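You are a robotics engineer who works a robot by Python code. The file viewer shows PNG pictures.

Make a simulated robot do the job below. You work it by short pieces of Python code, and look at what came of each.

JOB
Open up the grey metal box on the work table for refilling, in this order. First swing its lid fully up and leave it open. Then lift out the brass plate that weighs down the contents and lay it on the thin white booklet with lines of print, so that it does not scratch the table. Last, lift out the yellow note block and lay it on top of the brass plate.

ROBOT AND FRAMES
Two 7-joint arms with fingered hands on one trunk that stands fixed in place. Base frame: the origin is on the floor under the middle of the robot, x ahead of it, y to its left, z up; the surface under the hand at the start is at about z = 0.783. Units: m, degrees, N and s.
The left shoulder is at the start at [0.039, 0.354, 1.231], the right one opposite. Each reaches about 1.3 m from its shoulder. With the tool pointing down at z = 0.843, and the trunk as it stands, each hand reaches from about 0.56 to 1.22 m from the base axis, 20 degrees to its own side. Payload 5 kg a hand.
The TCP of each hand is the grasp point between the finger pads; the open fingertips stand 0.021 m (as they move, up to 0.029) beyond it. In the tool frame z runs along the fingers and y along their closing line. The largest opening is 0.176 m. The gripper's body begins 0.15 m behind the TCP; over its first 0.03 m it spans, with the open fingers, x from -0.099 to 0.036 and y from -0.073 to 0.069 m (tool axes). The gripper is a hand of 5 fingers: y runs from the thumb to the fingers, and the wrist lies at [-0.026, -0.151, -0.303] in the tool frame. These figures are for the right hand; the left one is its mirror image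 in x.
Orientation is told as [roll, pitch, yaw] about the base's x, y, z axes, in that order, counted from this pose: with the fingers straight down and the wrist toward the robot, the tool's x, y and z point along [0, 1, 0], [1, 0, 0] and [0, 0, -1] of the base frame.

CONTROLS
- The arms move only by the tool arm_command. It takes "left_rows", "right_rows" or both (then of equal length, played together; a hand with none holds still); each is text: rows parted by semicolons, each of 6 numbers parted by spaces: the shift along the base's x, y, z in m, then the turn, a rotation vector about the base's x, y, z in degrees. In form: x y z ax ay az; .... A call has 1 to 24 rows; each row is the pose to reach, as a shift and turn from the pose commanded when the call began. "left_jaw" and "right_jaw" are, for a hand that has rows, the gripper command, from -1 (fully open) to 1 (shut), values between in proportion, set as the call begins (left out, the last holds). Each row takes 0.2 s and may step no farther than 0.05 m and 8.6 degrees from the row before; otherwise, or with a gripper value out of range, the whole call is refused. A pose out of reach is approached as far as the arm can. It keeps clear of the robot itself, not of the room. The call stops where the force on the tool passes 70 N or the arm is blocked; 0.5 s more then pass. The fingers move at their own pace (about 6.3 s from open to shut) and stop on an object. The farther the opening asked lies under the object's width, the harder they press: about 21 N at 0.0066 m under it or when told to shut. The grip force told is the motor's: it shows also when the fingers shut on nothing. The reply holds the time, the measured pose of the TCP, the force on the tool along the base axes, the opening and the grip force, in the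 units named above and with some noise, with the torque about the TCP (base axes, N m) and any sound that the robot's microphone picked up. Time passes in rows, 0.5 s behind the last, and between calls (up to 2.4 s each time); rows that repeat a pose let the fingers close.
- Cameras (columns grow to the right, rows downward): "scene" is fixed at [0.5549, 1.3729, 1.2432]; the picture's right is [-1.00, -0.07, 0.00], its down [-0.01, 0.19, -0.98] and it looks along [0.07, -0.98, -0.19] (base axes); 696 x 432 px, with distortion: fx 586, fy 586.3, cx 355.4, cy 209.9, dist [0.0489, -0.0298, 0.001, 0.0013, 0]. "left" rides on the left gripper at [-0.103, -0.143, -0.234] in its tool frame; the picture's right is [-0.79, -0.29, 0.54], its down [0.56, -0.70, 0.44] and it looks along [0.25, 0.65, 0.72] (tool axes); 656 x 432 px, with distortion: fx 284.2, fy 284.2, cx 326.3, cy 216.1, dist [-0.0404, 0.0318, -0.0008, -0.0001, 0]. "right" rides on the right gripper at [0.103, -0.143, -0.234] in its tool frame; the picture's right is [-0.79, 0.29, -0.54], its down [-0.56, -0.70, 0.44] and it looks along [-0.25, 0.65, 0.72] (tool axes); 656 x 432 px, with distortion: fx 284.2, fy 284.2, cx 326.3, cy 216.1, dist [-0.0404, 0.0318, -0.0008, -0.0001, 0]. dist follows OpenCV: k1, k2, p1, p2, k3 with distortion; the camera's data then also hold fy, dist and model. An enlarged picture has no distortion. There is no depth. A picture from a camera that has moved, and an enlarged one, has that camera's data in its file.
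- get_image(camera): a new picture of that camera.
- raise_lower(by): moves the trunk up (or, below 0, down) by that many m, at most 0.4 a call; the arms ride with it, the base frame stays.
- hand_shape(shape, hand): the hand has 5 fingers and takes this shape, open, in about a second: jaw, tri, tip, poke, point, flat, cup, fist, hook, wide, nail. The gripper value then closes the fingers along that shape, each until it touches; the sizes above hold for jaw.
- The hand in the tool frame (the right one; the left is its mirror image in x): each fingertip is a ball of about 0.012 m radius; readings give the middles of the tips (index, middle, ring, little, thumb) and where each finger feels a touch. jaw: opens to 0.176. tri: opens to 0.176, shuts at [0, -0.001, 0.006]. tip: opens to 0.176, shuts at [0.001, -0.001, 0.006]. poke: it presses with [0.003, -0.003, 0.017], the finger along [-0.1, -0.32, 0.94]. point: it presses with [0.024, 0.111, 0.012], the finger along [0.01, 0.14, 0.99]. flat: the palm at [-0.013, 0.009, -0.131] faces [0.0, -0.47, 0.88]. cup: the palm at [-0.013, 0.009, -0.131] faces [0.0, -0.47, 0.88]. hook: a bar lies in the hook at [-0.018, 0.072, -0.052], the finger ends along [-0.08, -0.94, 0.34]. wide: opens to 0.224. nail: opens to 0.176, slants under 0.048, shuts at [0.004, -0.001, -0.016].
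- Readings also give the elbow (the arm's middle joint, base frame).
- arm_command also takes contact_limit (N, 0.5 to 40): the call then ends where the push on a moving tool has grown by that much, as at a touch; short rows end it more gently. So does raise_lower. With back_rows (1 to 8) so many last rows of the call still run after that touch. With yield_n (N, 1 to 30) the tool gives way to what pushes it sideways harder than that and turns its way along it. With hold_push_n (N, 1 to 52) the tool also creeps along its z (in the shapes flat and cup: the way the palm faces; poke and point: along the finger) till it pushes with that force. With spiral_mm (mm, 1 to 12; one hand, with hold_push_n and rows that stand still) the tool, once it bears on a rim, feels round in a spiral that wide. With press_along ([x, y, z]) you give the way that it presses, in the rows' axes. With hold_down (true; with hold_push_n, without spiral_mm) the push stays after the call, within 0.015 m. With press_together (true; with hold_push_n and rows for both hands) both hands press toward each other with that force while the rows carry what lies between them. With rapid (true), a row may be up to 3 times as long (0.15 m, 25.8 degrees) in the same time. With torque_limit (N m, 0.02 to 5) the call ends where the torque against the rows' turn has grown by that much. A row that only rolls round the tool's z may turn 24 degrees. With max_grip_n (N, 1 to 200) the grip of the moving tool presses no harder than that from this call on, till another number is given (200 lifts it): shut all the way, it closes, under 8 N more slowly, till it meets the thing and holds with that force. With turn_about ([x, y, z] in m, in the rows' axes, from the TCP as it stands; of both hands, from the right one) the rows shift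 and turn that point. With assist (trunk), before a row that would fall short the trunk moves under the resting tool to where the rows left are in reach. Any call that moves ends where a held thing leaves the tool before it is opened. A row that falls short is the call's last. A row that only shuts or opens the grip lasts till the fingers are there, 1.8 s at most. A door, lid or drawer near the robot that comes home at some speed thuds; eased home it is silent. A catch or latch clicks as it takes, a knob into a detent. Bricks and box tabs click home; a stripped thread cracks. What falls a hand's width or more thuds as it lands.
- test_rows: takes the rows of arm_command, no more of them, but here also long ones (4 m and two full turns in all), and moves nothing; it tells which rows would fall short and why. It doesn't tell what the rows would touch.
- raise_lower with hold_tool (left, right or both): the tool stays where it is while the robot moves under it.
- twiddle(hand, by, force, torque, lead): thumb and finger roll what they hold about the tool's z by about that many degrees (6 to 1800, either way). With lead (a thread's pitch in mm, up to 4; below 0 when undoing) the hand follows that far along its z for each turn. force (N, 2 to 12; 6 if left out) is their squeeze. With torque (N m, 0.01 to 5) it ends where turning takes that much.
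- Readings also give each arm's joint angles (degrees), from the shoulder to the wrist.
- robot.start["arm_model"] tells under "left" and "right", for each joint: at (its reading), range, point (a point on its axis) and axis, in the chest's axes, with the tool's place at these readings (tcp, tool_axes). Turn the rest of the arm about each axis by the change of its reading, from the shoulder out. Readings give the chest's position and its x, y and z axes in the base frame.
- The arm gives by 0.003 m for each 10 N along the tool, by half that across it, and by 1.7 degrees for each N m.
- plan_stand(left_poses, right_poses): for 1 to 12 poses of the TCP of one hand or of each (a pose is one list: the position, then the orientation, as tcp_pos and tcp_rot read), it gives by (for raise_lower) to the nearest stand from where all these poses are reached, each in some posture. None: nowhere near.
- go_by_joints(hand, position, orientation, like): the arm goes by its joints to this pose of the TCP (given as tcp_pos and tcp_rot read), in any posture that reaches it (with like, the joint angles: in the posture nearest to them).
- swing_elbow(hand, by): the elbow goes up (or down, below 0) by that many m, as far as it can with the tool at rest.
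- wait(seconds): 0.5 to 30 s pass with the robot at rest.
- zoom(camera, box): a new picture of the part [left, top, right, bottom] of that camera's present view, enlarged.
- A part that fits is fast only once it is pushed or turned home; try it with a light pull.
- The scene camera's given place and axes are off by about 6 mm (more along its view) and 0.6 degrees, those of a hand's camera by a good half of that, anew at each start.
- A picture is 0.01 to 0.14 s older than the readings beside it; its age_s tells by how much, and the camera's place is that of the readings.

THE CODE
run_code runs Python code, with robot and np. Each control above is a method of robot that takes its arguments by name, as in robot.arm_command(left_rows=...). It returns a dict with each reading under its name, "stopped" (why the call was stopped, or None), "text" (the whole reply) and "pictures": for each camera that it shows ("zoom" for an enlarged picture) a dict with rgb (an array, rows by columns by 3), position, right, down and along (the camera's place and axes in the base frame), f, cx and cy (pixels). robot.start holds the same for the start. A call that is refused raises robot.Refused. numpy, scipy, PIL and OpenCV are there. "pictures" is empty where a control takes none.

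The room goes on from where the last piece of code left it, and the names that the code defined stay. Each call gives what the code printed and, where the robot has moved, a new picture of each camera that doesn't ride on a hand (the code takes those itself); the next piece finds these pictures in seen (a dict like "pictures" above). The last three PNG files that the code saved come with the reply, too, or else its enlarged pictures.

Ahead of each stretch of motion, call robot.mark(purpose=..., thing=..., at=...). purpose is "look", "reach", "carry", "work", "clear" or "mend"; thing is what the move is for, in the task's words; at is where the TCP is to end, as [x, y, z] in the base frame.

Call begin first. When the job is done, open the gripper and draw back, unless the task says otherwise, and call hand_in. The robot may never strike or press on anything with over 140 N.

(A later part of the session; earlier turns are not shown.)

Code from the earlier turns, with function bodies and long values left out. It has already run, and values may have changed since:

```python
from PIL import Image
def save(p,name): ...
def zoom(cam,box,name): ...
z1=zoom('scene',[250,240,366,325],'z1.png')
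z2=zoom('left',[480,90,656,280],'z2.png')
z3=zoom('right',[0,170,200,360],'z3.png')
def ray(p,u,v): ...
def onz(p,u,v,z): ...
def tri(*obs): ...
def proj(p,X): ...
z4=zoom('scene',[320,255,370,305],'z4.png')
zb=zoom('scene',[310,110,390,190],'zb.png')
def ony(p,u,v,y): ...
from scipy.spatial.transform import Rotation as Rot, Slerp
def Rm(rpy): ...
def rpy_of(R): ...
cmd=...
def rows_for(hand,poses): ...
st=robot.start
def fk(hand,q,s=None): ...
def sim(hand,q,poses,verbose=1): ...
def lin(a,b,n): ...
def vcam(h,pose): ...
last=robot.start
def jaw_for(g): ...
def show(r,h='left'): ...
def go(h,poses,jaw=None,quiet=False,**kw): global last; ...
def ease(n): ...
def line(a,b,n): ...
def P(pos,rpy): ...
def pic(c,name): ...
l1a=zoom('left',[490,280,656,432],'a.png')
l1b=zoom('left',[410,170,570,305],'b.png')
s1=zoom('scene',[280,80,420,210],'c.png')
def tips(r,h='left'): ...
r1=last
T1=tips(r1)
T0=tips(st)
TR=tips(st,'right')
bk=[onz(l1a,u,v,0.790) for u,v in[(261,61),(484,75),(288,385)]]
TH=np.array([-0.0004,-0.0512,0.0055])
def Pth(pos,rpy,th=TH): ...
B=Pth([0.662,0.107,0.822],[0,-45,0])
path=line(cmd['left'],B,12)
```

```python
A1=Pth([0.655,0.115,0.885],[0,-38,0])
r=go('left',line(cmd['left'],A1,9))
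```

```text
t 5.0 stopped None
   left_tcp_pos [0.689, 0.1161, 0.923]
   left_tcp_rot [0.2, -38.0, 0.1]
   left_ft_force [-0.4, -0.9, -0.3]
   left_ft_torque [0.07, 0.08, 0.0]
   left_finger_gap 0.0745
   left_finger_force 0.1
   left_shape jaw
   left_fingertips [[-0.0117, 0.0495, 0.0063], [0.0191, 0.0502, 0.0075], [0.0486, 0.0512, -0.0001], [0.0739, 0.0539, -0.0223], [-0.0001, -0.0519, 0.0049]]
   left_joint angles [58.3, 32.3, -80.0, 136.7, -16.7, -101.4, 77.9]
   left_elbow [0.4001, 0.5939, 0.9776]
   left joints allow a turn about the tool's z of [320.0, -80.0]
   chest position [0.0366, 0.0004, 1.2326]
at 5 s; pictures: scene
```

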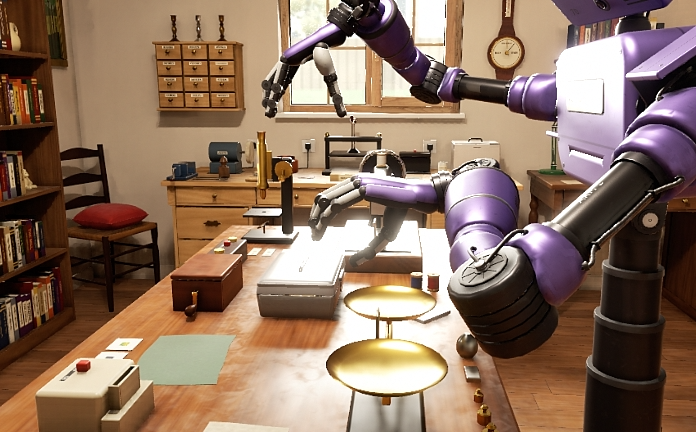

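```python
def selfmotion(hand,q,pose,steps=10,dz=0.025):
    q=np.array(q,float);p,R=pose;z=None
    for k in range(steps):
        for it in range(40):
            Pp,Q,pts,axs=fk(hand,q,last)
            e=np.r_[p-Pp,Rot.from_matrix(R@Q.T).as_rotvec()]
            J=np.array([np.r_[np.cross(a,Pp-o),a] for a,o in zip(axs,pts)]).T
            if z is not None:
                Je=np.zeros(7);Je[:3]=[np.cross(a,pts[3]-o)[2] for a,o in zip(axs[:3],pts[:3])]
                J=np.vstack([J,Je]);e=np.r_[e,z-pts[3][2]]
            q=q+np.degrees(J.T@np.linalg.solve(J@J.T+1e-4*np.eye(len(e)),e))*0.7
        print(q.round(0),pts[3].round(3),round(np.linalg.norm(e),4)); z=pts[3][2]+dz
selfmotion('left',last['left_joint angles'],cmd['left'],7);print()
selfmotion('left',last['left_joint angles'],B,7);print()
selfmotion('left',last['left_joint angles'],Pth([0.662,0.107,0.822],[0,-45,-12]),9)
```

```text
[ 58.  33. -79. 135. -15. -98.  79.] [0.397 0.595 0.979] 0.0
[ 62.  33. -83. 135. -14. -99.  82.] [0.411 0.599 1.004] 0.0
[  66.   34.  -87.  135.  -12. -100.   86.] [0.424 0.601 1.029] 0.0
[  70.   34.  -91.  135.  -10. -101.   89.] [0.436 0.601 1.054] 0.0
[  74.   34.  -95.  135.   -8. -101.   93.] [0.447 0.6   1.079] 0.0
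[  78.   33.  -99.  135.   -6. -102.   96.] [0.457 0.597 1.104] 0.0
[  82.   33. -103.  135.   -4. -102.  100.] [0.467 0.593 1.129] 0.0

[ 54.  33. -87. 129. -31. -94.  85.] [0.373 0.595 0.947] 0.0
[ 58.  33. -92. 129. -29. -96.  88.] [0.392 0.596 0.972] 0.0
[ 63.  33. -96. 129. -27. -98.  92.] [0.41  0.594 0.997] 0.0
[  67.   32. -101.  129.  -25. -100.   95.] [0.427 0.59  1.022] 0.0
[  71.   31. -105.  129.  -23. -101.   99.] [0.443 0.584 1.047] 0.0
[  75.   30. -109.  129.  -21. -103.  103.] [0.458 0.577 1.072] 0.0
[  79.   29. -113.  129.  -19. -104.  106.] [0.471 0.567 1.097] 0.0

[ 55.  41. -87. 131. -29. -77.  86.] [0.348 0.654 0.976] 0.0
[ 59.  41. -92. 131. -29. -79.  90.] [0.367 0.654 1.001] 0.0
[ 64.  41. -98. 131. -28. -81.  93.] [0.385 0.652 1.026] 0.0
[  69.   40. -103.  131.  -27.  -83.   97.] [0.402 0.648 1.051] 0.0
[  74.   39. -108.  131.  -26.  -85.  100.] [0.418 0.642 1.076] 0.0
[  78.   38. -112.  131.  -25.  -86.  104.] [0.433 0.634 1.101] 0.0
[  82.   36. -117.  131.  -23.  -88.  107.] [0.447 0.623 1.126] 0.0
[  86.   34. -121.  131.  -22.  -89.  111.] [0.461 0.611 1.151] 0.0
[  90.   32. -125.  131.  -21.  -91.  115.] [0.473 0.597 1.176] 0.0
at 5 s; pictures: none, as the robot has not moved
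```

```python
r=robot.swing_elbow(hand='left',by=0.15); last=r; show(r)
B=Pth([0.666,0.107,0.822],[0,-45,0])
r=go('left',line(cmd['left'],B,6))
s2=zoom('scene',[300,235,400,320],'c.png')
l2=pic('left','l.png')
print(tips(last))
```

```text
t 6.9 stopped None
   left_tcp_pos [0.6889, 0.1162, 0.9226]
   left_tcp_rot [0.0, -38.0, 0.2]
   left_ft_force [-0.1, 0.6, -0.3]
   left_ft_torque [-0.02, 0.03, 0.0]
   left_finger_gap 0.0745
   left_finger_force 0.1
   left_shape jaw
   left_fingertips [[-0.0117, 0.0495, 0.0063], [0.0191, 0.0502, 0.0075], [0.0486, 0.0512, -0.0001], [0.0739, 0.0539, -0.0223], [-0.0004, -0.0506, 0.0056]]
   left_joint angles [81.9, 31.9, -102.7, 136.6, -5.1, -105.2, 99.6]
   left_elbow [0.4683, 0.5866, 1.1303]
   chest position [0.0367, 0.0002, 1.2334]
t 8.6 stopped None
   left_tcp_pos [0.6964, 0.1064, 0.8616]
   left_tcp_rot [0.1, -45.0, -0.2]
   left_ft_force [0.1, -0.1, -0.2]
   left_ft_torque [-0.03, 0.08, 0.0]
   left_finger_gap 0.0745
   left_finger_force 0.1
   left_shape jaw
   left_fingertips [[-0.0117, 0.0495, 0.0063], [0.0191, 0.0502, 0.0075], [0.0486, 0.0512, -0.0001], [0.0739, 0.0539, -0.0223], [-0.0004, -0.0506, 0.0056]]
   left_joint angles [76.8, 29.5, -111.1, 130.8, -20.8, -105.4, 103.6]
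   left_elbow [0.465, 0.5706, 1.0827]
   left joints allow a turn about the tool's z of [110.0, -100.0]
   chest position [0.0373, 0.0012, 1.2316]
[[0.7358 0.0946 0.8921]
 [0.7372 0.1254 0.8918]
 [0.7326 0.1549 0.8979]
 [0.7189 0.1802 0.9156]
 [0.6646 0.1061 0.8219]]
at 9 s; pictures: scene, c.png, l.png
```

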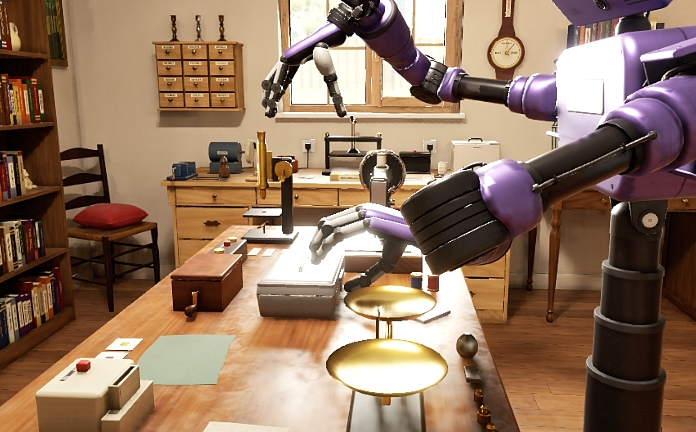

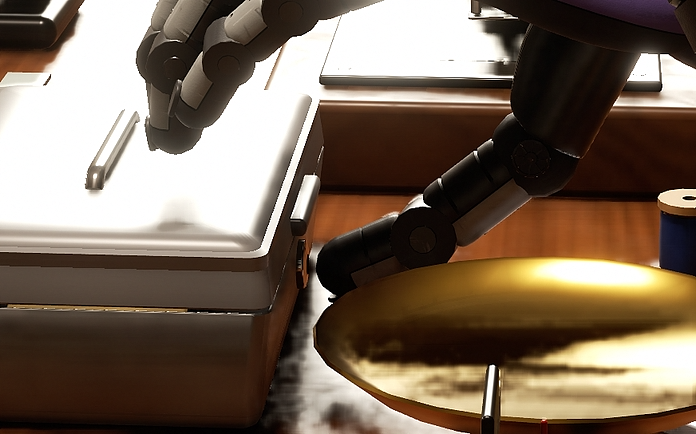

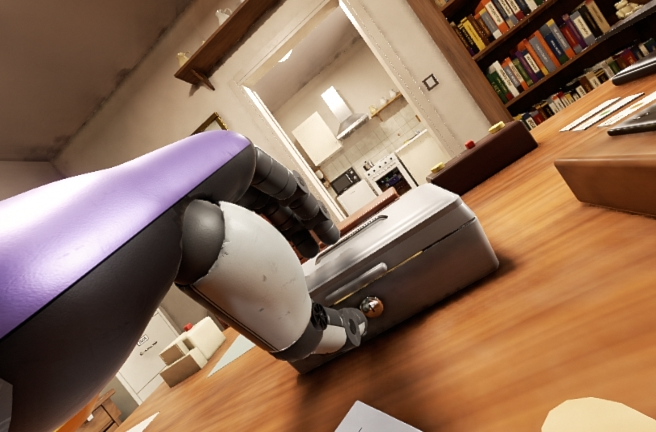

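```python
print('thumb front',ony(s2,316,267,0.106),'centre',ony(s2,344,267,0.106),'top',ony(s2,340,236,0.106))
print('lip',ony(s2,290,219,0.119),ony(s2,305,219,0.119),ony(s2,303,236,0.119))
print('seam',ony(s2,271,309,0.196),ony(s2,324,146,-0.028))
l2a=zoom('left',[300,230,440,360],'a.png')
```

```text
thumb front [0.6753 0.106  0.8198] centre [0.6629 0.106  0.8201] top [0.6646 0.106  0.8343]
lip [0.6854 0.119  0.8457] [0.6788 0.119  0.8459] [0.6798 0.119  0.8381]
seam [0.6855 0.196  0.8313] [ 0.6839 -0.028   0.8365]
at 9 s; pictures: a.png
```

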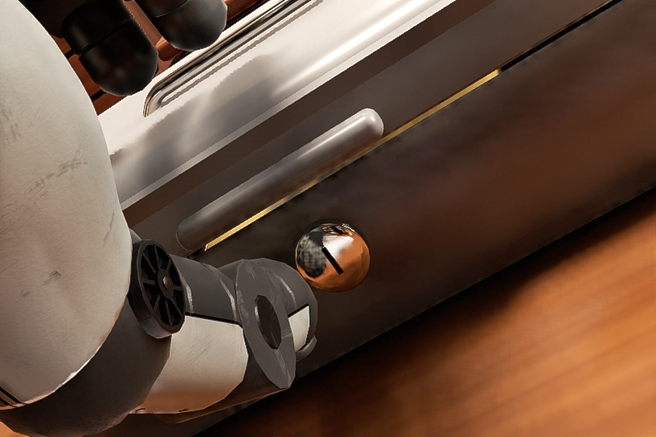

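```python
robot.mark(purpose='work',thing='lid of the grey metal box',at=[0.88,0.107,0.99])
o=[0,-45,0]
pts=[(0.670,0.822),(0.6735,0.823),(0.6745,0.826),(0.6745,0.831),(0.6745,0.837),(0.6755,0.844),(0.678,0.852),(0.682,0.860),(0.686,0.866)]
r=go('left',[Pth([x,0.107,z],o) for x,z in pts],contact_limit=8)
s3=zoom('scene',[245,215,400,325],'c.png')
l3=pic('left','l.png')
```

```text
t 11.4 stopped None
   left_tcp_pos [0.7147, 0.1061, 0.9084]
   left_tcp_rot [0.2, -44.7, -0.3]
   left_ft_force [-1.8, 1.2, -2.3]
   left_ft_torque [-0.04, -0.01, -0.01]
   left_finger_gap 0.0729
   left_finger_force 0.0
   left_shape jaw
   left_fingertips [[-0.0117, 0.0495, 0.0063], [0.0191, 0.0502, 0.0075], [0.0486, 0.0512, -0.0001], [0.0739, 0.0539, -0.0223], [-0.0002, -0.0491, 0.0052]]
   left_touch [None, None, None, None, [-0.0007, -0.0371, 0.0027]]
   left_joint angles [80.4, 30.5, -107.4, 132.2, -15.4, -104.1, 101.5]
   left_elbow [0.4712, 0.5746, 1.1136]
   left joints allow a turn about the tool's z of [110.0, -90.0]
   chest position [0.0373, 0.0013, 1.2315]
at 11 s; pictures: scene, c.png, l.png
```

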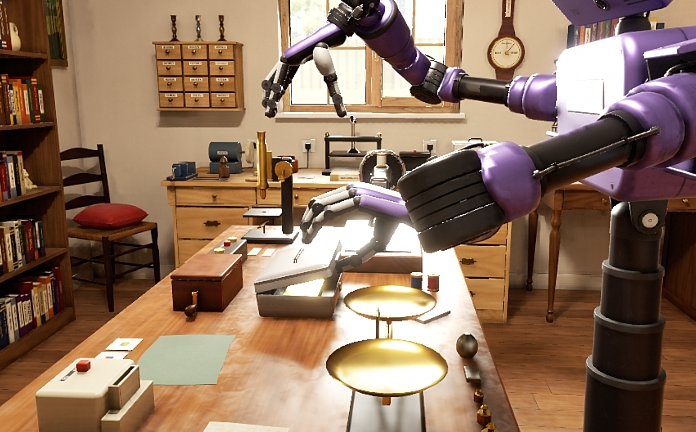

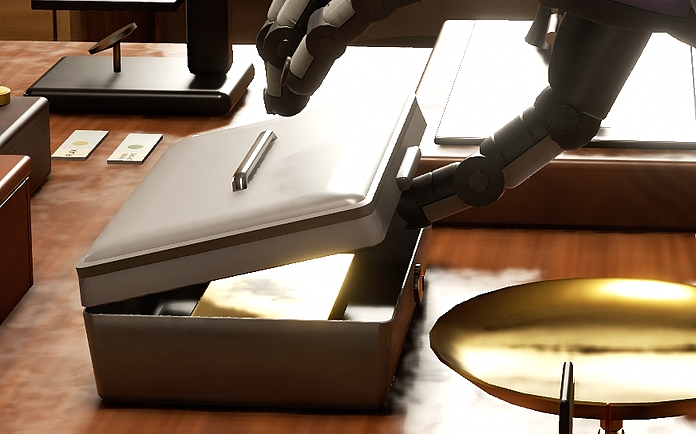

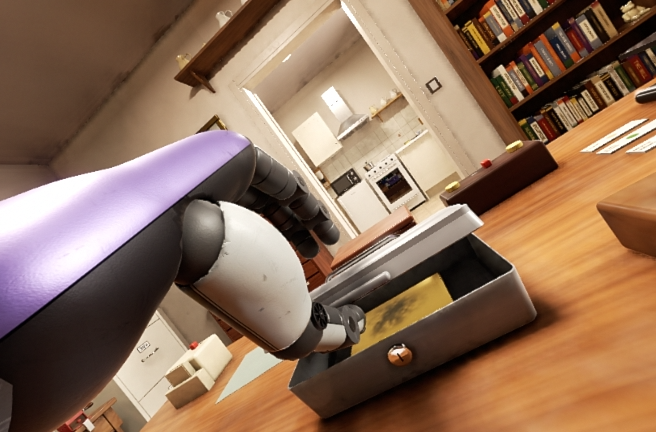

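```python
H=np.array([0.856,0.835])
def lidpose(al,u,w,th,gap):
    a=np.radians(al); x=H[0]-u*np.cos(a)+w*np.sin(a); z=H[1]+u*np.sin(a)+w*np.cos(a)
    return Pth([x,0.107,z],[0,-th,0],np.array([-0.0004,-(gap/2+0.0137),0.0055]))
n=20;path=[]
for k,t in enumerate(ease(n)):
    al=14+t*(86-14)
    u=np.interp(al,[14,45,86],[0.1725,0.160,0.156]); w=np.interp(al,[14,40,86],[-0.011,-0.012,-0.009])
    th=np.interp(al,[14,35,86],[45,41,10]); gap=max(0.042,0.075-0.0056*(k+1))
    path.append(lidpose(al,u,w,th,gap))
print(cmd['left'][0]);print(np.array([p for p,_ in path]))
t=robot.test_rows(left_rows=rows_for('left',path));print(t['text'])
if 'every row is in reach' in t['text']:
    r=go('left',path,jaw=jaw_for(0.042))
    s4=zoom('scene',[200,160,400,325],'c.png')
    l4=pic('left','l.png')
```

```text
[0.7183 0.1074 0.9061]
[[0.718  0.1074 0.9085]
 [0.7187 0.1074 0.9125]
 [0.7202 0.1074 0.9178]
 [0.7228 0.1074 0.9242]
 [0.7264 0.1074 0.9313]
 [0.7314 0.1074 0.939 ]
 [0.7395 0.1074 0.9483]
 [0.7494 0.1074 0.9566]
 [0.7604 0.1074 0.9647]
 [0.7713 0.1074 0.9729]
 [0.7829 0.1074 0.9802]
 [0.7949 0.1074 0.9863]
 [0.8069 0.1074 0.9914]
 [0.8188 0.1074 0.9953]
 [0.8302 0.1074 0.9981]
 [0.8407 0.1074 0.9999]
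 [0.8502 0.1074 1.001 ]
 [0.8583 0.1074 1.0014]
 [0.8647 0.1074 1.0015]
 [0.8694 0.1074 1.0014]]
every row is in reach
left fingertips at the last pose, as now bent (base frame): [[0.917, 0.096, 1.004], [0.918, 0.126, 1.004], [0.918, 0.155, 1.011], [0.917, 0.181, 1.034], [0.82, 0.107, 0.989]]
t 13.8 stopped stopped in row 11 (left hand): the held thing left the tool; the commanded pose is now the measured one
   left_tcp_pos [0.7738, 0.1066, 0.9761]
   left_tcp_rot [0.1, -30.1, 0.1]
   left_ft_force [0.4, 0.2, -0.9]
   left_ft_torque [-0.06, 0.11, -0.04]
   left_finger_gap 0.0419
   left_finger_force 0.1
   left_shape jaw
   left_fingertips [[-0.0101, 0.0331, 0.0069], [0.0189, 0.0336, 0.0067], [0.0481, 0.0338, -0.0001], [0.075, 0.0369, -0.0223], [0.0002, -0.038, 0.0048]]
   left_touch [None, None, None, None, [0.0002, -0.0272, -0.0011]]
   left_joint angles [89.6, 32.7, -93.2, 127.4, 15.6, -94.0, 93.8]
   left_elbow [0.4767, 0.5941, 1.1924]
   left joints allow a turn about the tool's z of [80.0, -30.0]
   chest position [0.0374, 0.0011, 1.2311]
at 14 s; pictures: scene, c.png, l.png
```

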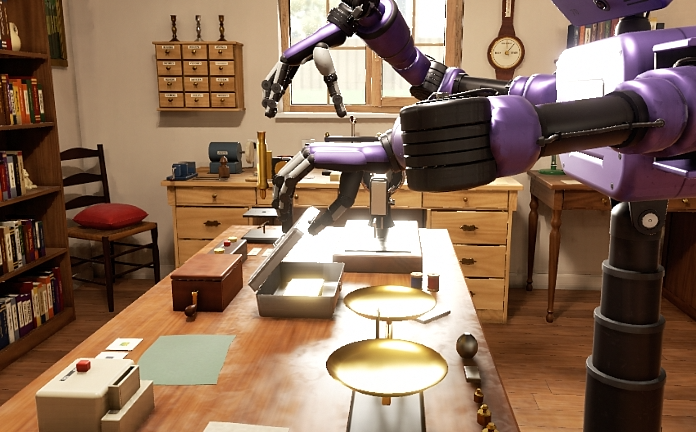

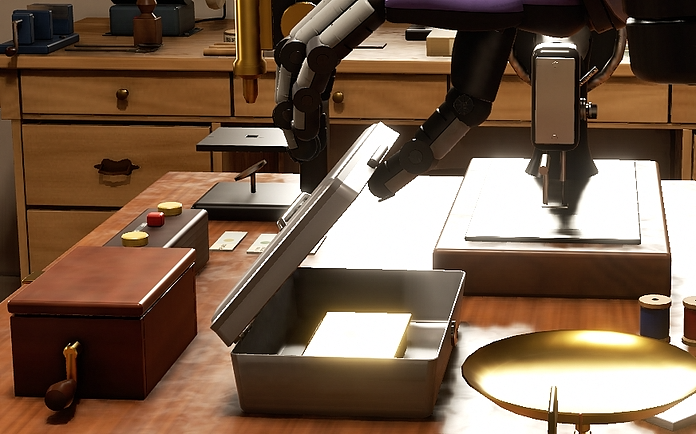

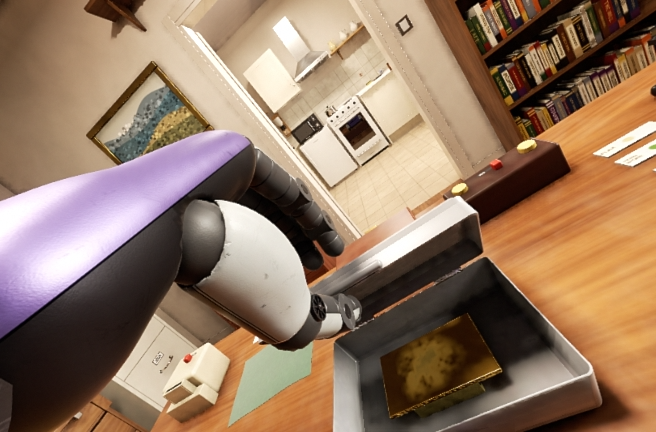

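```python
l4a=zoom('left',[360,290,530,432],'a.png')
s4a=zoom('scene',[250,250,350,320],'b.png')
print(tips(last)[4])
n=11;path=[]
for k,t in enumerate(ease(n)):
    al=50+t*(86-50)
    u=np.interp(al,[14,45,86],[0.1725,0.160,0.156]); w=np.interp(al,[14,40,86],[-0.011,-0.012,-0.009])
    th=np.interp(al,[50,86],[30,10])
    path.append(lidpose(al,u,w,th,0.047))
print(cmd['left'][0],path[0][0],path[-1][0])
r=go('left',path)
s5=zoom('scene',[200,160,400,325],'c.png')
```

```text
[0.7433 0.1068 0.9529]
[0.7738 0.1066 0.9761] [0.7782 0.1074 0.9759] [0.8718 0.1074 1.0019]
t 16.6 stopped None
   left_tcp_pos [0.8719, 0.1093, 1.0026]
   left_tcp_rot [-0.1, -10.0, 0.3]
   left_ft_force [-0.2, 0.7, -0.1]
   left_ft_torque [-0.05, -0.07, -0.01]
   left_finger_gap 0.0427
   left_finger_force 0.1
   left_shape jaw
   left_fingertips [[-0.0097, 0.0339, 0.0071], [0.0189, 0.0336, 0.0067], [0.0481, 0.0338, -0.0001], [0.075, 0.0369, -0.0223], [0.0002, -0.0357, 0.0058]]
   left_touch [[-0.0104, 0.0226, 0.0072], [0.0188, 0.0213, 0.0075], None, None, None]
   left_joint angles [94.8, 29.3, -84.4, 103.4, 45.7, -82.3, 75.4]
   left_elbow [0.4906, 0.5674, 1.2402]
   left joints allow a turn about the tool's z of [160.0, -140.0]
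   chest position [0.0376, 0.0011, 1.2318]
at 17 s; pictures: scene, a.png, b.png, c.png
```

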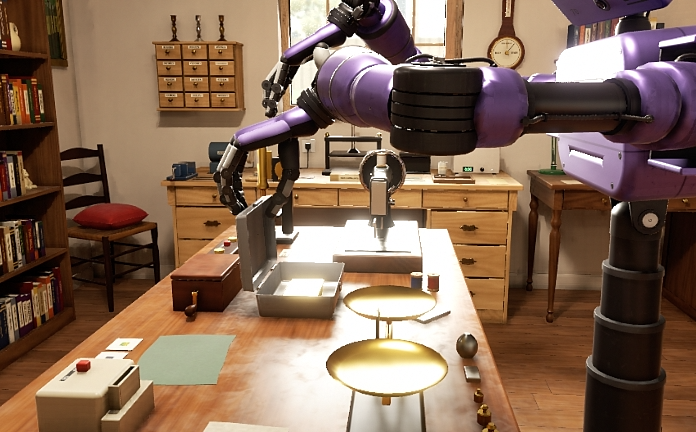

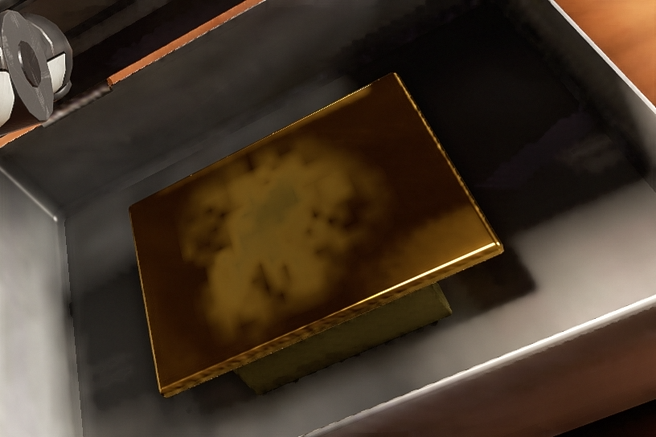

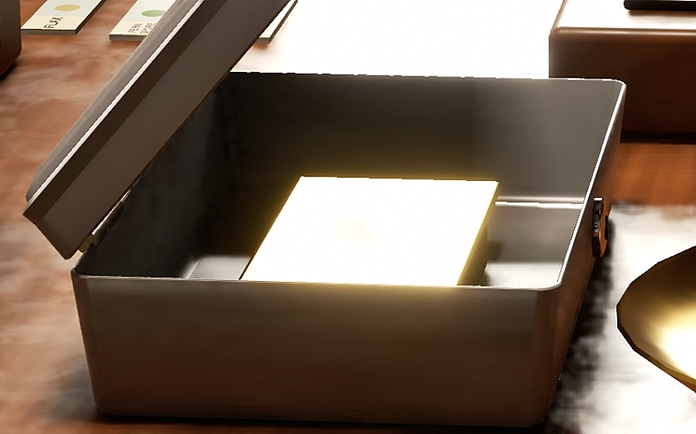

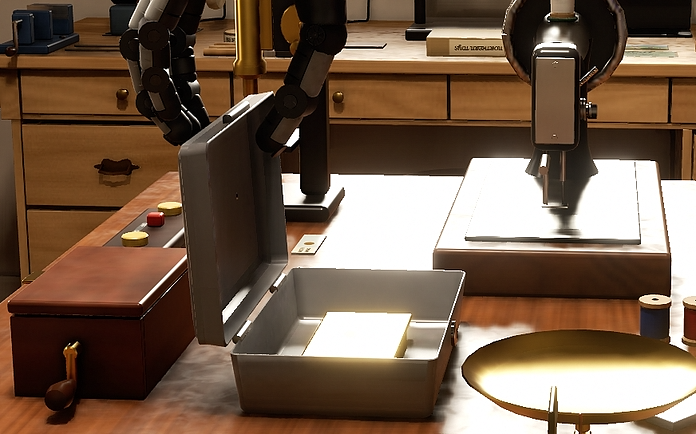

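```python
path=[]
for k in range(1,11):
    t=k/10
    x=0.8718+t*(0.898-0.8718); z=np.interp(t,[0,0.3,0.7,1],[1.002,0.990,0.980,0.972]); th=np.interp(t,[0,1],[-10,0])
    path.append(P([x,0.1074,z],[0,th,0]))
r=go('left',path,jaw=jaw_for(0.096))
print([l for l in r['text'].split('\n') if 'sound' in l or 'heard' in l])
s6=zoom('scene',[170,160,370,325],'c.png')
l6=pic('left','l.png')
```

```text
t 19.2 stopped None
   left_tcp_pos [0.8979, 0.1088, 0.9727]
   left_tcp_rot [0.2, -0.1, 0.0]
   left_ft_force [0.6, -0.7, 0.9]
   left_ft_torque [-0.01, 0.05, 0.01]
   left_finger_gap 0.097
   left_finger_force 0.0
   left_shape jaw
   left_fingertips [[-0.0102, 0.0596, 0.0068], [0.0189, 0.0609, 0.0063], [0.0475, 0.0606, 0.0017], [0.0752, 0.064, -0.0213], [0.0001, -0.062, 0.0064]]
   left_joint angles [94.4, 25.5, -83.7, 91.1, 55.5, -80.5, 66.4]
   left_elbow [0.5046, 0.537, 1.2393]
   left joints allow a turn about the tool's z of [110.0, -100.0]
   chest position [0.0374, 0.0011, 1.2317]
[]
at 19 s; pictures: scene, c.png, l.png
```

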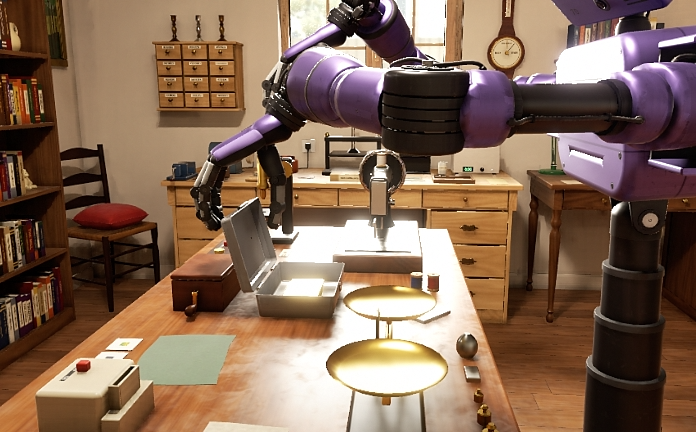

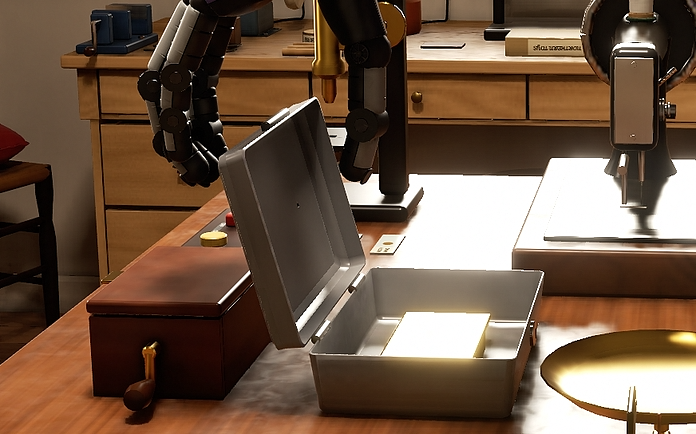

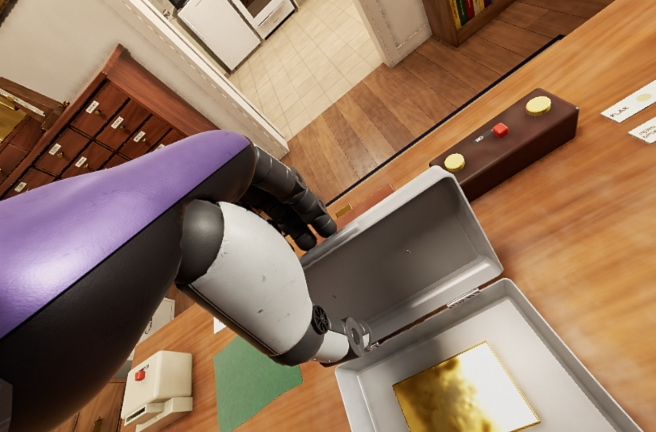

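```python
l6a=zoom('left',[370,310,560,432],'a.png')
print('lid', ony(s6,243,152,0.2),ony(s6,302,343,0.2))
print('far-right',tri((l4a,396,72),(s4a,302,177)))
print('near-right',tri((l4a,501,244),(s4a,499,181)))
for z in(0.812,0.816,0.82):
    print(z,[onz(l4a,u,v,z) for u,v in[(396,72),(501,244),(161,390),(129,207)]])
```

```text
lid [0.9026 0.2    0.9963] [0.8606 0.2    0.8396]
far-right (array([0.8095, 0.0205, 0.8116]), [0.0021, 0.0021])
near-right (array([0.732 , 0.0208, 0.8115]), [0.0018, 0.0018])
0.812 [array([0.812 , 0.0204, 0.812 ]), array([0.7338, 0.0207, 0.812 ]), array([0.7347, 0.1495, 0.812 ]), array([0.8125, 0.1496, 0.812 ])]
0.816 [array([0.8083, 0.0201, 0.816 ]), array([0.7311, 0.0204, 0.816 ]), array([0.732 , 0.1475, 0.816 ]), array([0.8087, 0.1476, 0.816 ])]
0.82 [array([0.8045, 0.0199, 0.82  ]), array([0.7284, 0.0201, 0.82  ]), array([0.7292, 0.1455, 0.82  ]), array([0.805 , 0.1456, 0.82  ])]
at 19 s; pictures: a.png
```

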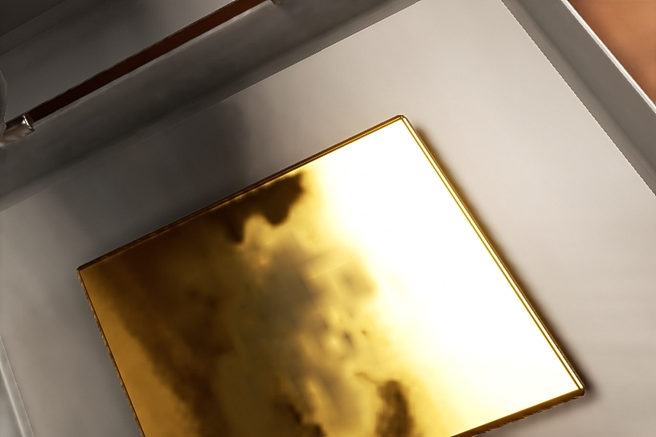

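```python
print('far-right',tri((l4a,396,72),(l6a,404,115)))
print('near-right',tri((l4a,501,244),(l6a,585,388)))
print('far-left',tri((l4a,129,207),(l6a,77,267)))
for z in(0.812,0.815):
    print(z,[onz(l6a,u,v,z) for u,v in[(404,115),(585,388),(77,267)]])
def onx(p,u,v,x):
    o,d=ray(p,u,v); return o+d*(x-o[0])/d[0]
print('edge',onx(l4a,161,389,0.733),onx(l4a,167,398,0.733),onx(l4a,500,243,.733),onx(l4a,503,251,.733))
print('block bottom',[onz(l4a,u,v,0.786) for u,v in[(452,313),(256,395)]])
print('rim',onz(l6,506,279,0.834),onz(l6,336,368,0.834),onz(l4,484,258,.834),onz(l4,592,372,.834),onz(l4,334,340,.834))
im=Image.fromarray(np.clip((l4a['rgb']/255.)**0.5*255,0,255).astype('uint8')).crop((130,200,530,430)).resize((1200,690),Image.LANCZOS);im.save('a.png')
```

```text
far-right (array([0.8116, 0.0204, 0.8125]), [0.0001, 0.0001])
near-right (array([0.7341, 0.0208, 0.8116]), [0.0001, 0.0001])
far-left (array([0.8133, 0.1496, 0.811 ]), [0.0004, 0.0004])
0.812 [array([0.8117, 0.0205, 0.812 ]), array([0.7341, 0.021 , 0.812 ]), array([0.8132, 0.1488, 0.812 ])]
0.815 [array([0.8112, 0.0204, 0.815 ]), array([0.7342, 0.0208, 0.815 ]), array([0.8128, 0.1477, 0.815 ])]
edge [0.733  0.148  0.8149] [0.733  0.149  0.8095] [0.733  0.0206 0.8138] [0.733  0.0214 0.8098]
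block bottom [array([0.7369, 0.0483, 0.786 ]), array([0.7372, 0.1248, 0.786 ])]
rim [ 0.8544 -0.0364  0.834 ] [0.8565 0.2071 0.834 ] [ 0.8574 -0.0357  0.834 ] [ 0.6915 -0.0363  0.834 ] [0.8607 0.2114 0.834 ]
at 19 s; pictures: a.png
```

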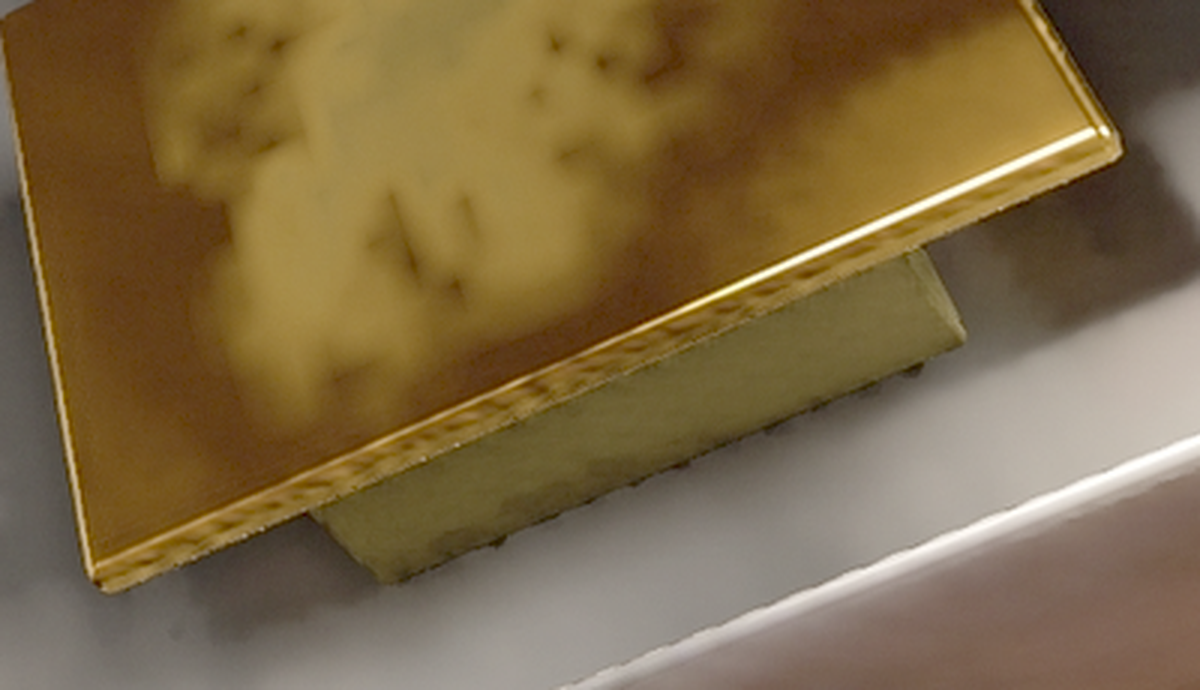

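```python
from PIL import ImageDraw
s6b=zoom('scene',[180,150,310,240],'b.png')
T=tips(last);print(T)
im=Image.fromarray(np.clip((s6b['rgb']/255.)**0.55*255,0,255).astype('uint8')).resize((1392,868),Image.LANCZOS);d=ImageDraw.Draw(im)
for X,c in zip(T,['red','lime','cyan','yellow','magenta']):
    X=X+np.array([-0.002,0,-0.002]);u,v=proj(s6b,X)*2;rr=np.linalg.norm(proj(s6b,X+[0.012,0,0])*2-[u,v])
    d.ellipse([u-rr,v-rr,u+rr,v+rr],outline=c)
X0=T[1]+np.array([-0.002,0,-0.002])
for dx in(0,0.01,0.02,0.03,0.04):
    for dz in(0,0.02,0.04,0.06,0.08):
        u,v=proj(s6b,X0+[dx,0,dz])*2;d.ellipse([u-2,v-2,u+2,v+2],fill='lime')
im.save('b.png')
l6b=zoom('left',[230,130,380,270],'a.png')
rr_=pic('right','r.png')
```

```text
[[0.9575 0.0986 0.966 ]
 [0.9588 0.1277 0.9666]
 [0.9585 0.1563 0.9713]
 [0.9619 0.1839 0.9944]
 [0.8359 0.1089 0.9662]]
at 19 s; pictures: b.png, a.png, r.png
```

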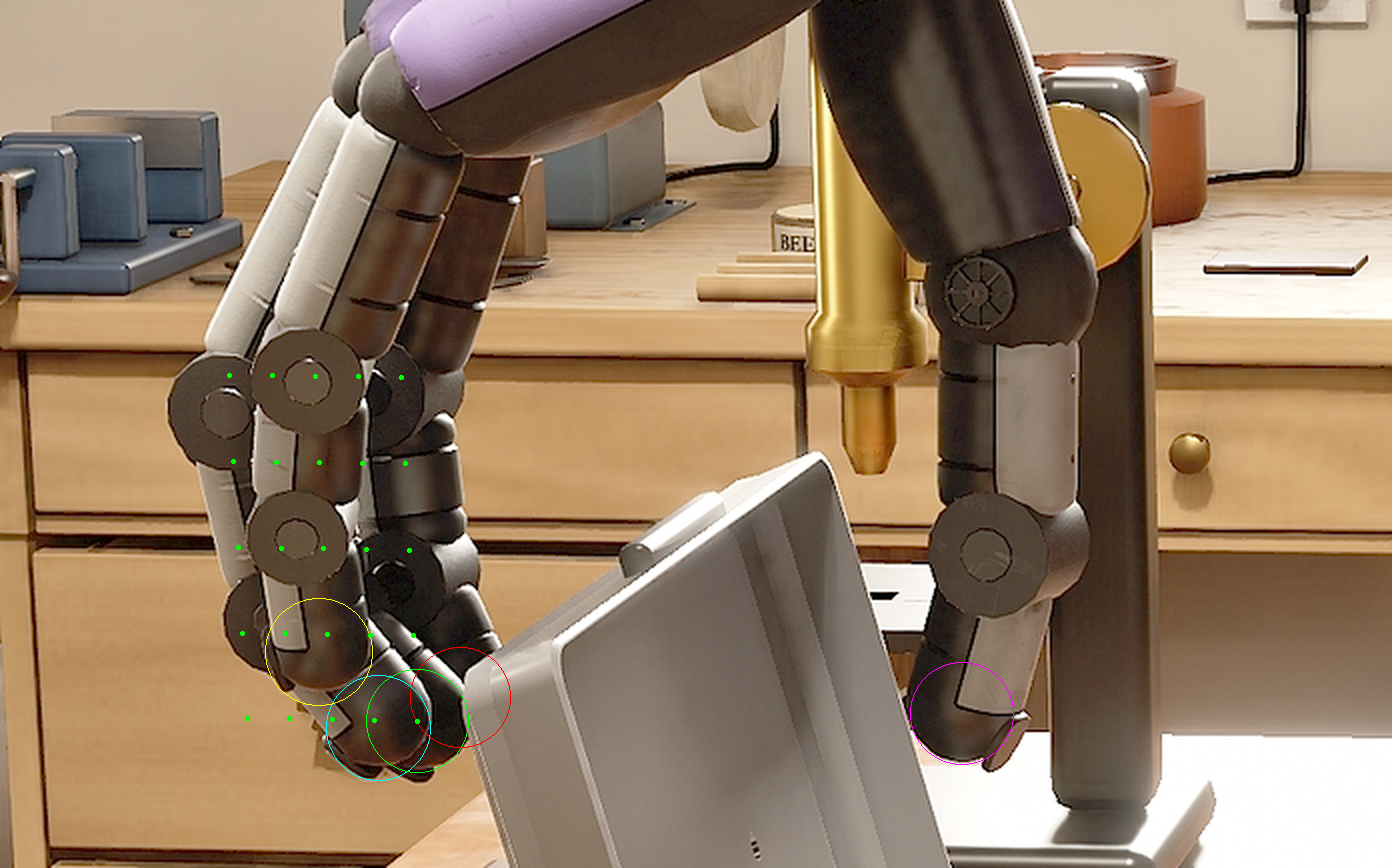

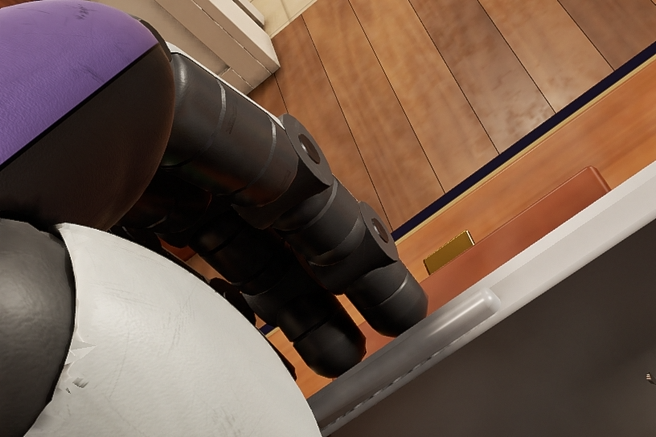

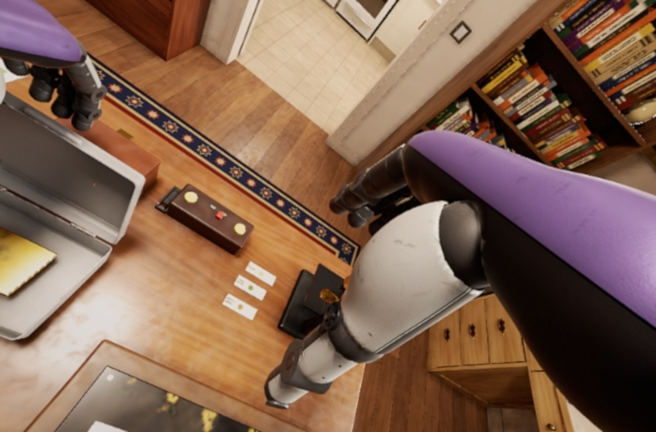

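```python
from scipy.interpolate import PchipInterpolator
def spline(h,keys,n,ts=None):
    p0,Ra=cmd[h]; K=np.array([list(p0)+list(rpy_of(Ra))]+[list(k) for k in keys],float)
    if ts is None:
        dd=np.sqrt((np.diff(K[:,:3],axis=0)**2).sum(1)+((np.diff(K[:,3:],axis=0)*0.003)**2).sum(1)); ts=np.r_[0,np.cumsum(dd)]/dd.sum()
    f=PchipInterpolator(ts,K); V=f(ease(n)); W=np.vstack([K[:1],V])
    print('max step',np.linalg.norm(np.diff(W[:,:3],axis=0),axis=1).max().round(4),np.linalg.norm(np.diff(W[:,3:],axis=0),axis=1).max().round(2))
    return [P(v[:3],v[3:]) for v in V]
path=spline('left',[[0.895,0.107,1.03,0,0,0],[0.86,0.103,1.055,0,0,-12],[0.785,0.09,1.04,0,0,-55],[0.768,0.085,0.93,0,0,-90]],22)
print(np.array([np.r_[p,rpy_of(R)[2]] for p,R in path]))
print(robot.test_rows(left_rows=rows_for('left',path))['text'])
more=[P([0.768,0.085,0.82],[0,0,-90]),P([0.768,0.085,0.90],[0,0,-90]),P([0.527,0.131,0.88],[0,0,-43]),P([0.527,0.131,0.805],[0,0,-43])]
print(robot.test_rows(left_rows=rows_for('left',path[1::3]+path[-1:]+more))['text'])
q=sim('left',last['left_joint angles'],path,5)
q=sim('left',q,lin(path[-1],more[0],4)+lin(more[0],more[1],4)+lin(more[1],more[2],8)+lin(more[2],more[3],4),4)
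```

```text
max step 0.018 7.66
[[  0.8979   0.1074   0.9824   0.    ]
 [  0.8976   0.1073   0.9957   0.    ]
 [  0.8969   0.1073   1.0105   0.    ]
 [  0.8957   0.1071   1.0247   0.    ]
 [  0.8919   0.1066   1.0368  -0.7686]
 [  0.8782   0.1052   1.0484  -5.1991]
 [  0.8616   0.1032   1.0549 -11.3195]
 [  0.848    0.1013   1.0547 -17.2253]
 [  0.8333   0.099    1.0534 -24.041 ]
 [  0.8186   0.0965   1.0514 -31.472 ]
 [  0.805    0.0941   1.0485 -39.1302]
 [  0.7938   0.0919   1.045  -46.5979]
 [  0.7862   0.0903   1.041  -53.4665]
 [  0.7818   0.0891   1.0352 -59.5909]
 [  0.7779   0.0881   1.0247 -65.2956]
 [  0.7747   0.0872   1.0109 -70.5383]
 [  0.7721   0.0864   0.9953 -75.2674]
 [  0.7703   0.0859   0.9792 -79.4414]
 [  0.7691   0.0855   0.9638 -83.0273]
 [  0.7684   0.0852   0.9499 -85.9982]
 [  0.7681   0.0851   0.9385 -88.3306]
 [  0.768    0.085    0.93   -90.    ]]
every row is in reach
left fingertips at the last pose, as now bent (base frame): [[0.758, 0.026, 0.924], [0.787, 0.025, 0.924], [0.816, 0.026, 0.93], [0.843, 0.023, 0.952], [0.768, 0.148, 0.925]]
every row is in reach
left fingertips at the last pose, as now bent (base frame): [[0.564, 0.084, 0.799], [0.585, 0.105, 0.799], [0.604, 0.126, 0.805], [0.625, 0.144, 0.827], [0.482, 0.175, 0.8]]
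4 err 0.0 q [ 97.  24. -82.  88.  60. -82.  63.] elb [0.51 0.53 1.26] wr [0.74 0.13 1.34]
9 err 0.0 q [ 96.  32. -77.  97.  72. -72.  34.] elb [0.48 0.59 1.25] wr [0.7  0.2  1.35]
14 err 0.0 q [ 90.  33. -73.  93.  92. -68.  -7.] elb [0.48 0.6  1.21] wr [0.74 0.24 1.33]
19 err 0.0 q [ 84.  30. -72.  86. 101. -71. -34.] elb [0.48 0.58 1.16] wr [0.78 0.24 1.25]
21 err 0.0 q [ 83.  29. -72.  84. 102. -72. -40.] elb [0.48 0.57 1.15] wr [0.79 0.24 1.23]
3 err 0.0 q [ 76.  29. -75.  82.  99. -66. -44.] elb [0.47 0.57 1.1 ] wr [0.79 0.24 1.12]
7 err 0.0 q [ 81.  30. -73.  84. 101. -70. -41.] elb [0.48 0.57 1.14] wr [0.79 0.24 1.2 ]
11 err 0.0 q [ 80.  44. -78. 115.  80. -60.   3.] elb [0.42 0.67 1.15] wr [0.61 0.26 1.19]
15 err 0.0 q [ 78.  49. -80. 138.  54. -70.  48.] elb [0.38 0.71 1.14] wr [0.43 0.25 1.18]
19 err 0.0 q [ 71.  49. -84. 136.  45. -66.  48.] elb [0.36 0.71 1.1 ] wr [0.43 0.25 1.11]
at 19 s; pictures: scene
```

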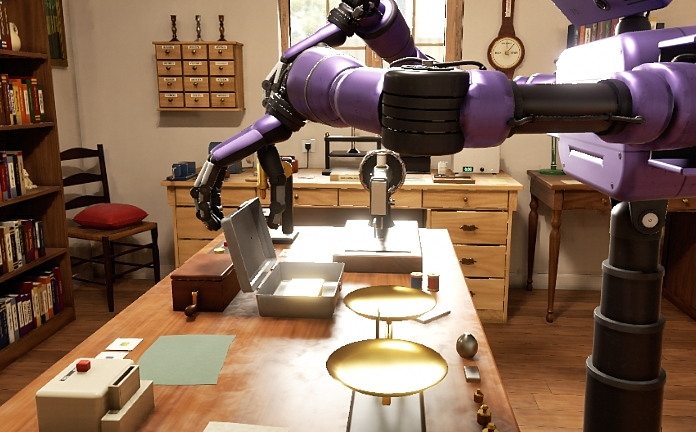

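```python
robot.mark(purpose='reach',thing='brass plate',at=[0.769,0.085,0.82])
r=go('left',path,jaw=-1)
r=robot.hand_shape(shape='tri',hand='left');last=r;show(r)
l7=pic('left','l.png')
s7=zoom('scene',[200,160,400,325],'c.png')
r7=zoom('right',[0,60,200,350],'r.png')
```

```text
t 24.1 stopped None
   left_tcp_pos [0.768, 0.087, 0.9296]
   left_tcp_rot [0.0, -0.4, -89.6]
   left_ft_force [0.4, -0.7, 0.1]
   left_ft_torque [0.01, -0.01, 0.06]
   left_finger_gap 0.1684
   left_finger_force 0.0
   left_shape jaw
   left_fingertips [[-0.0101, 0.0943, 0.0082], [0.0182, 0.1009, 0.0078], [0.0479, 0.1022, 0.0007], [0.0748, 0.0978, -0.0334], [0.0001, -0.1022, 0.0034]]
   left_joint angles [83.3, 31.1, -71.9, 87.4, 101.3, -71.0, -37.6]
   left_elbow [0.476, 0.5823, 1.1574]
   left joints allow a turn about the tool's z of [130.0, -210.0]
   chest position [0.0375, 0.0013, 1.2317]
t 25.0 stopped None
   left_tcp_pos [0.7679, 0.0857, 0.9317]
   left_tcp_rot [0.2, -0.3, -90.0]
   left_ft_force [-0.4, -0.1, 0.4]
   left_ft_torque [-0.02, -0.07, 0.02]
   left_finger_gap 0.1684
   left_finger_force 0.0
   left_shape tri
   left_fingertips [[-0.0137, 0.0951, 0.0067], [0.015, 0.1002, 0.0069], [0.0445, -0.0116, -0.0909], [0.0645, -0.0157, -0.1], [0.0001, -0.1018, 0.0032]]
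   left_joint angles [83.4, 31.1, -71.9, 87.4, 101.4, -71.1, -37.9]
   left_elbow [0.4793, 0.581, 1.156]
   chest position [0.0374, 0.0012, 1.2317]
at 26 s; pictures: scene, l.png, c.png, r.png
```

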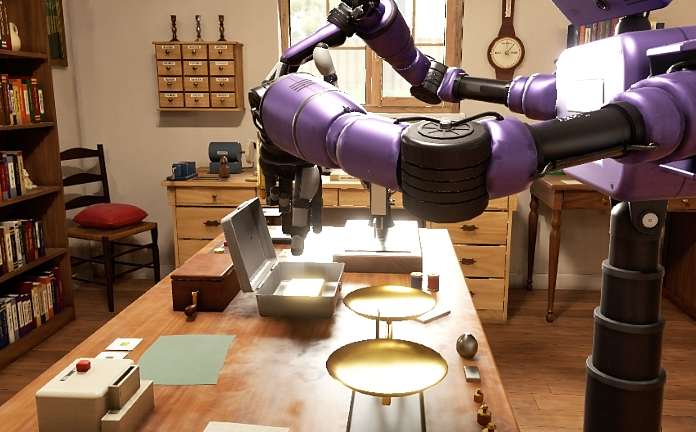

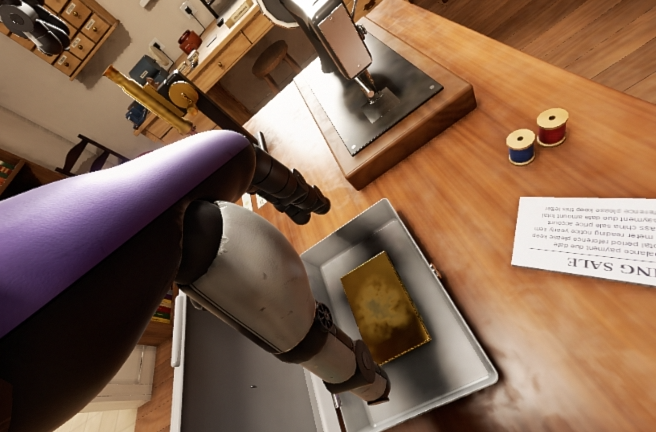

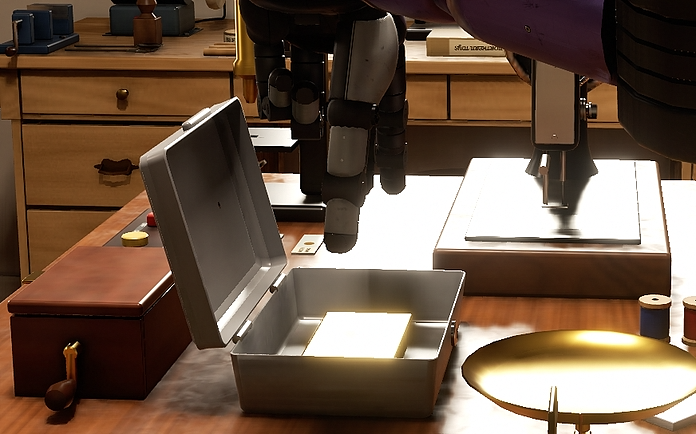

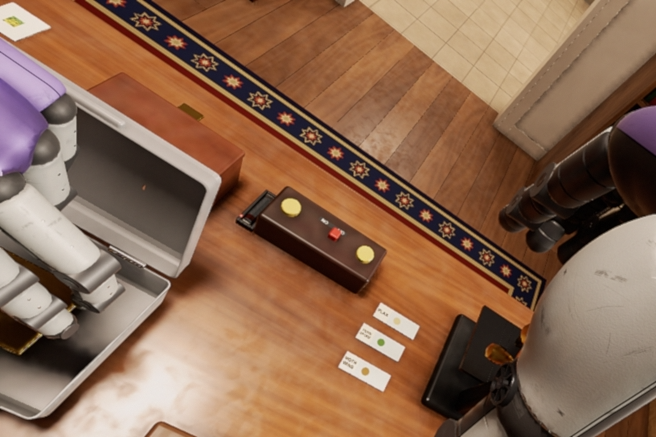

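```python
r7_=last
l7a=zoom('left',[310,240,490,375],'a.png')
l7b=zoom('left',[480,180,656,300],'b.png')
l7c=zoom('left',[265,165,355,235],'c.png')
T=tips(last)
print([proj(l7c,X) for X in T[:2]])
```

```text
[array([387.6475, 266.7936]), array([270.0824, 329.7816])]
at 28 s; pictures: a.png, b.png, c.png
```

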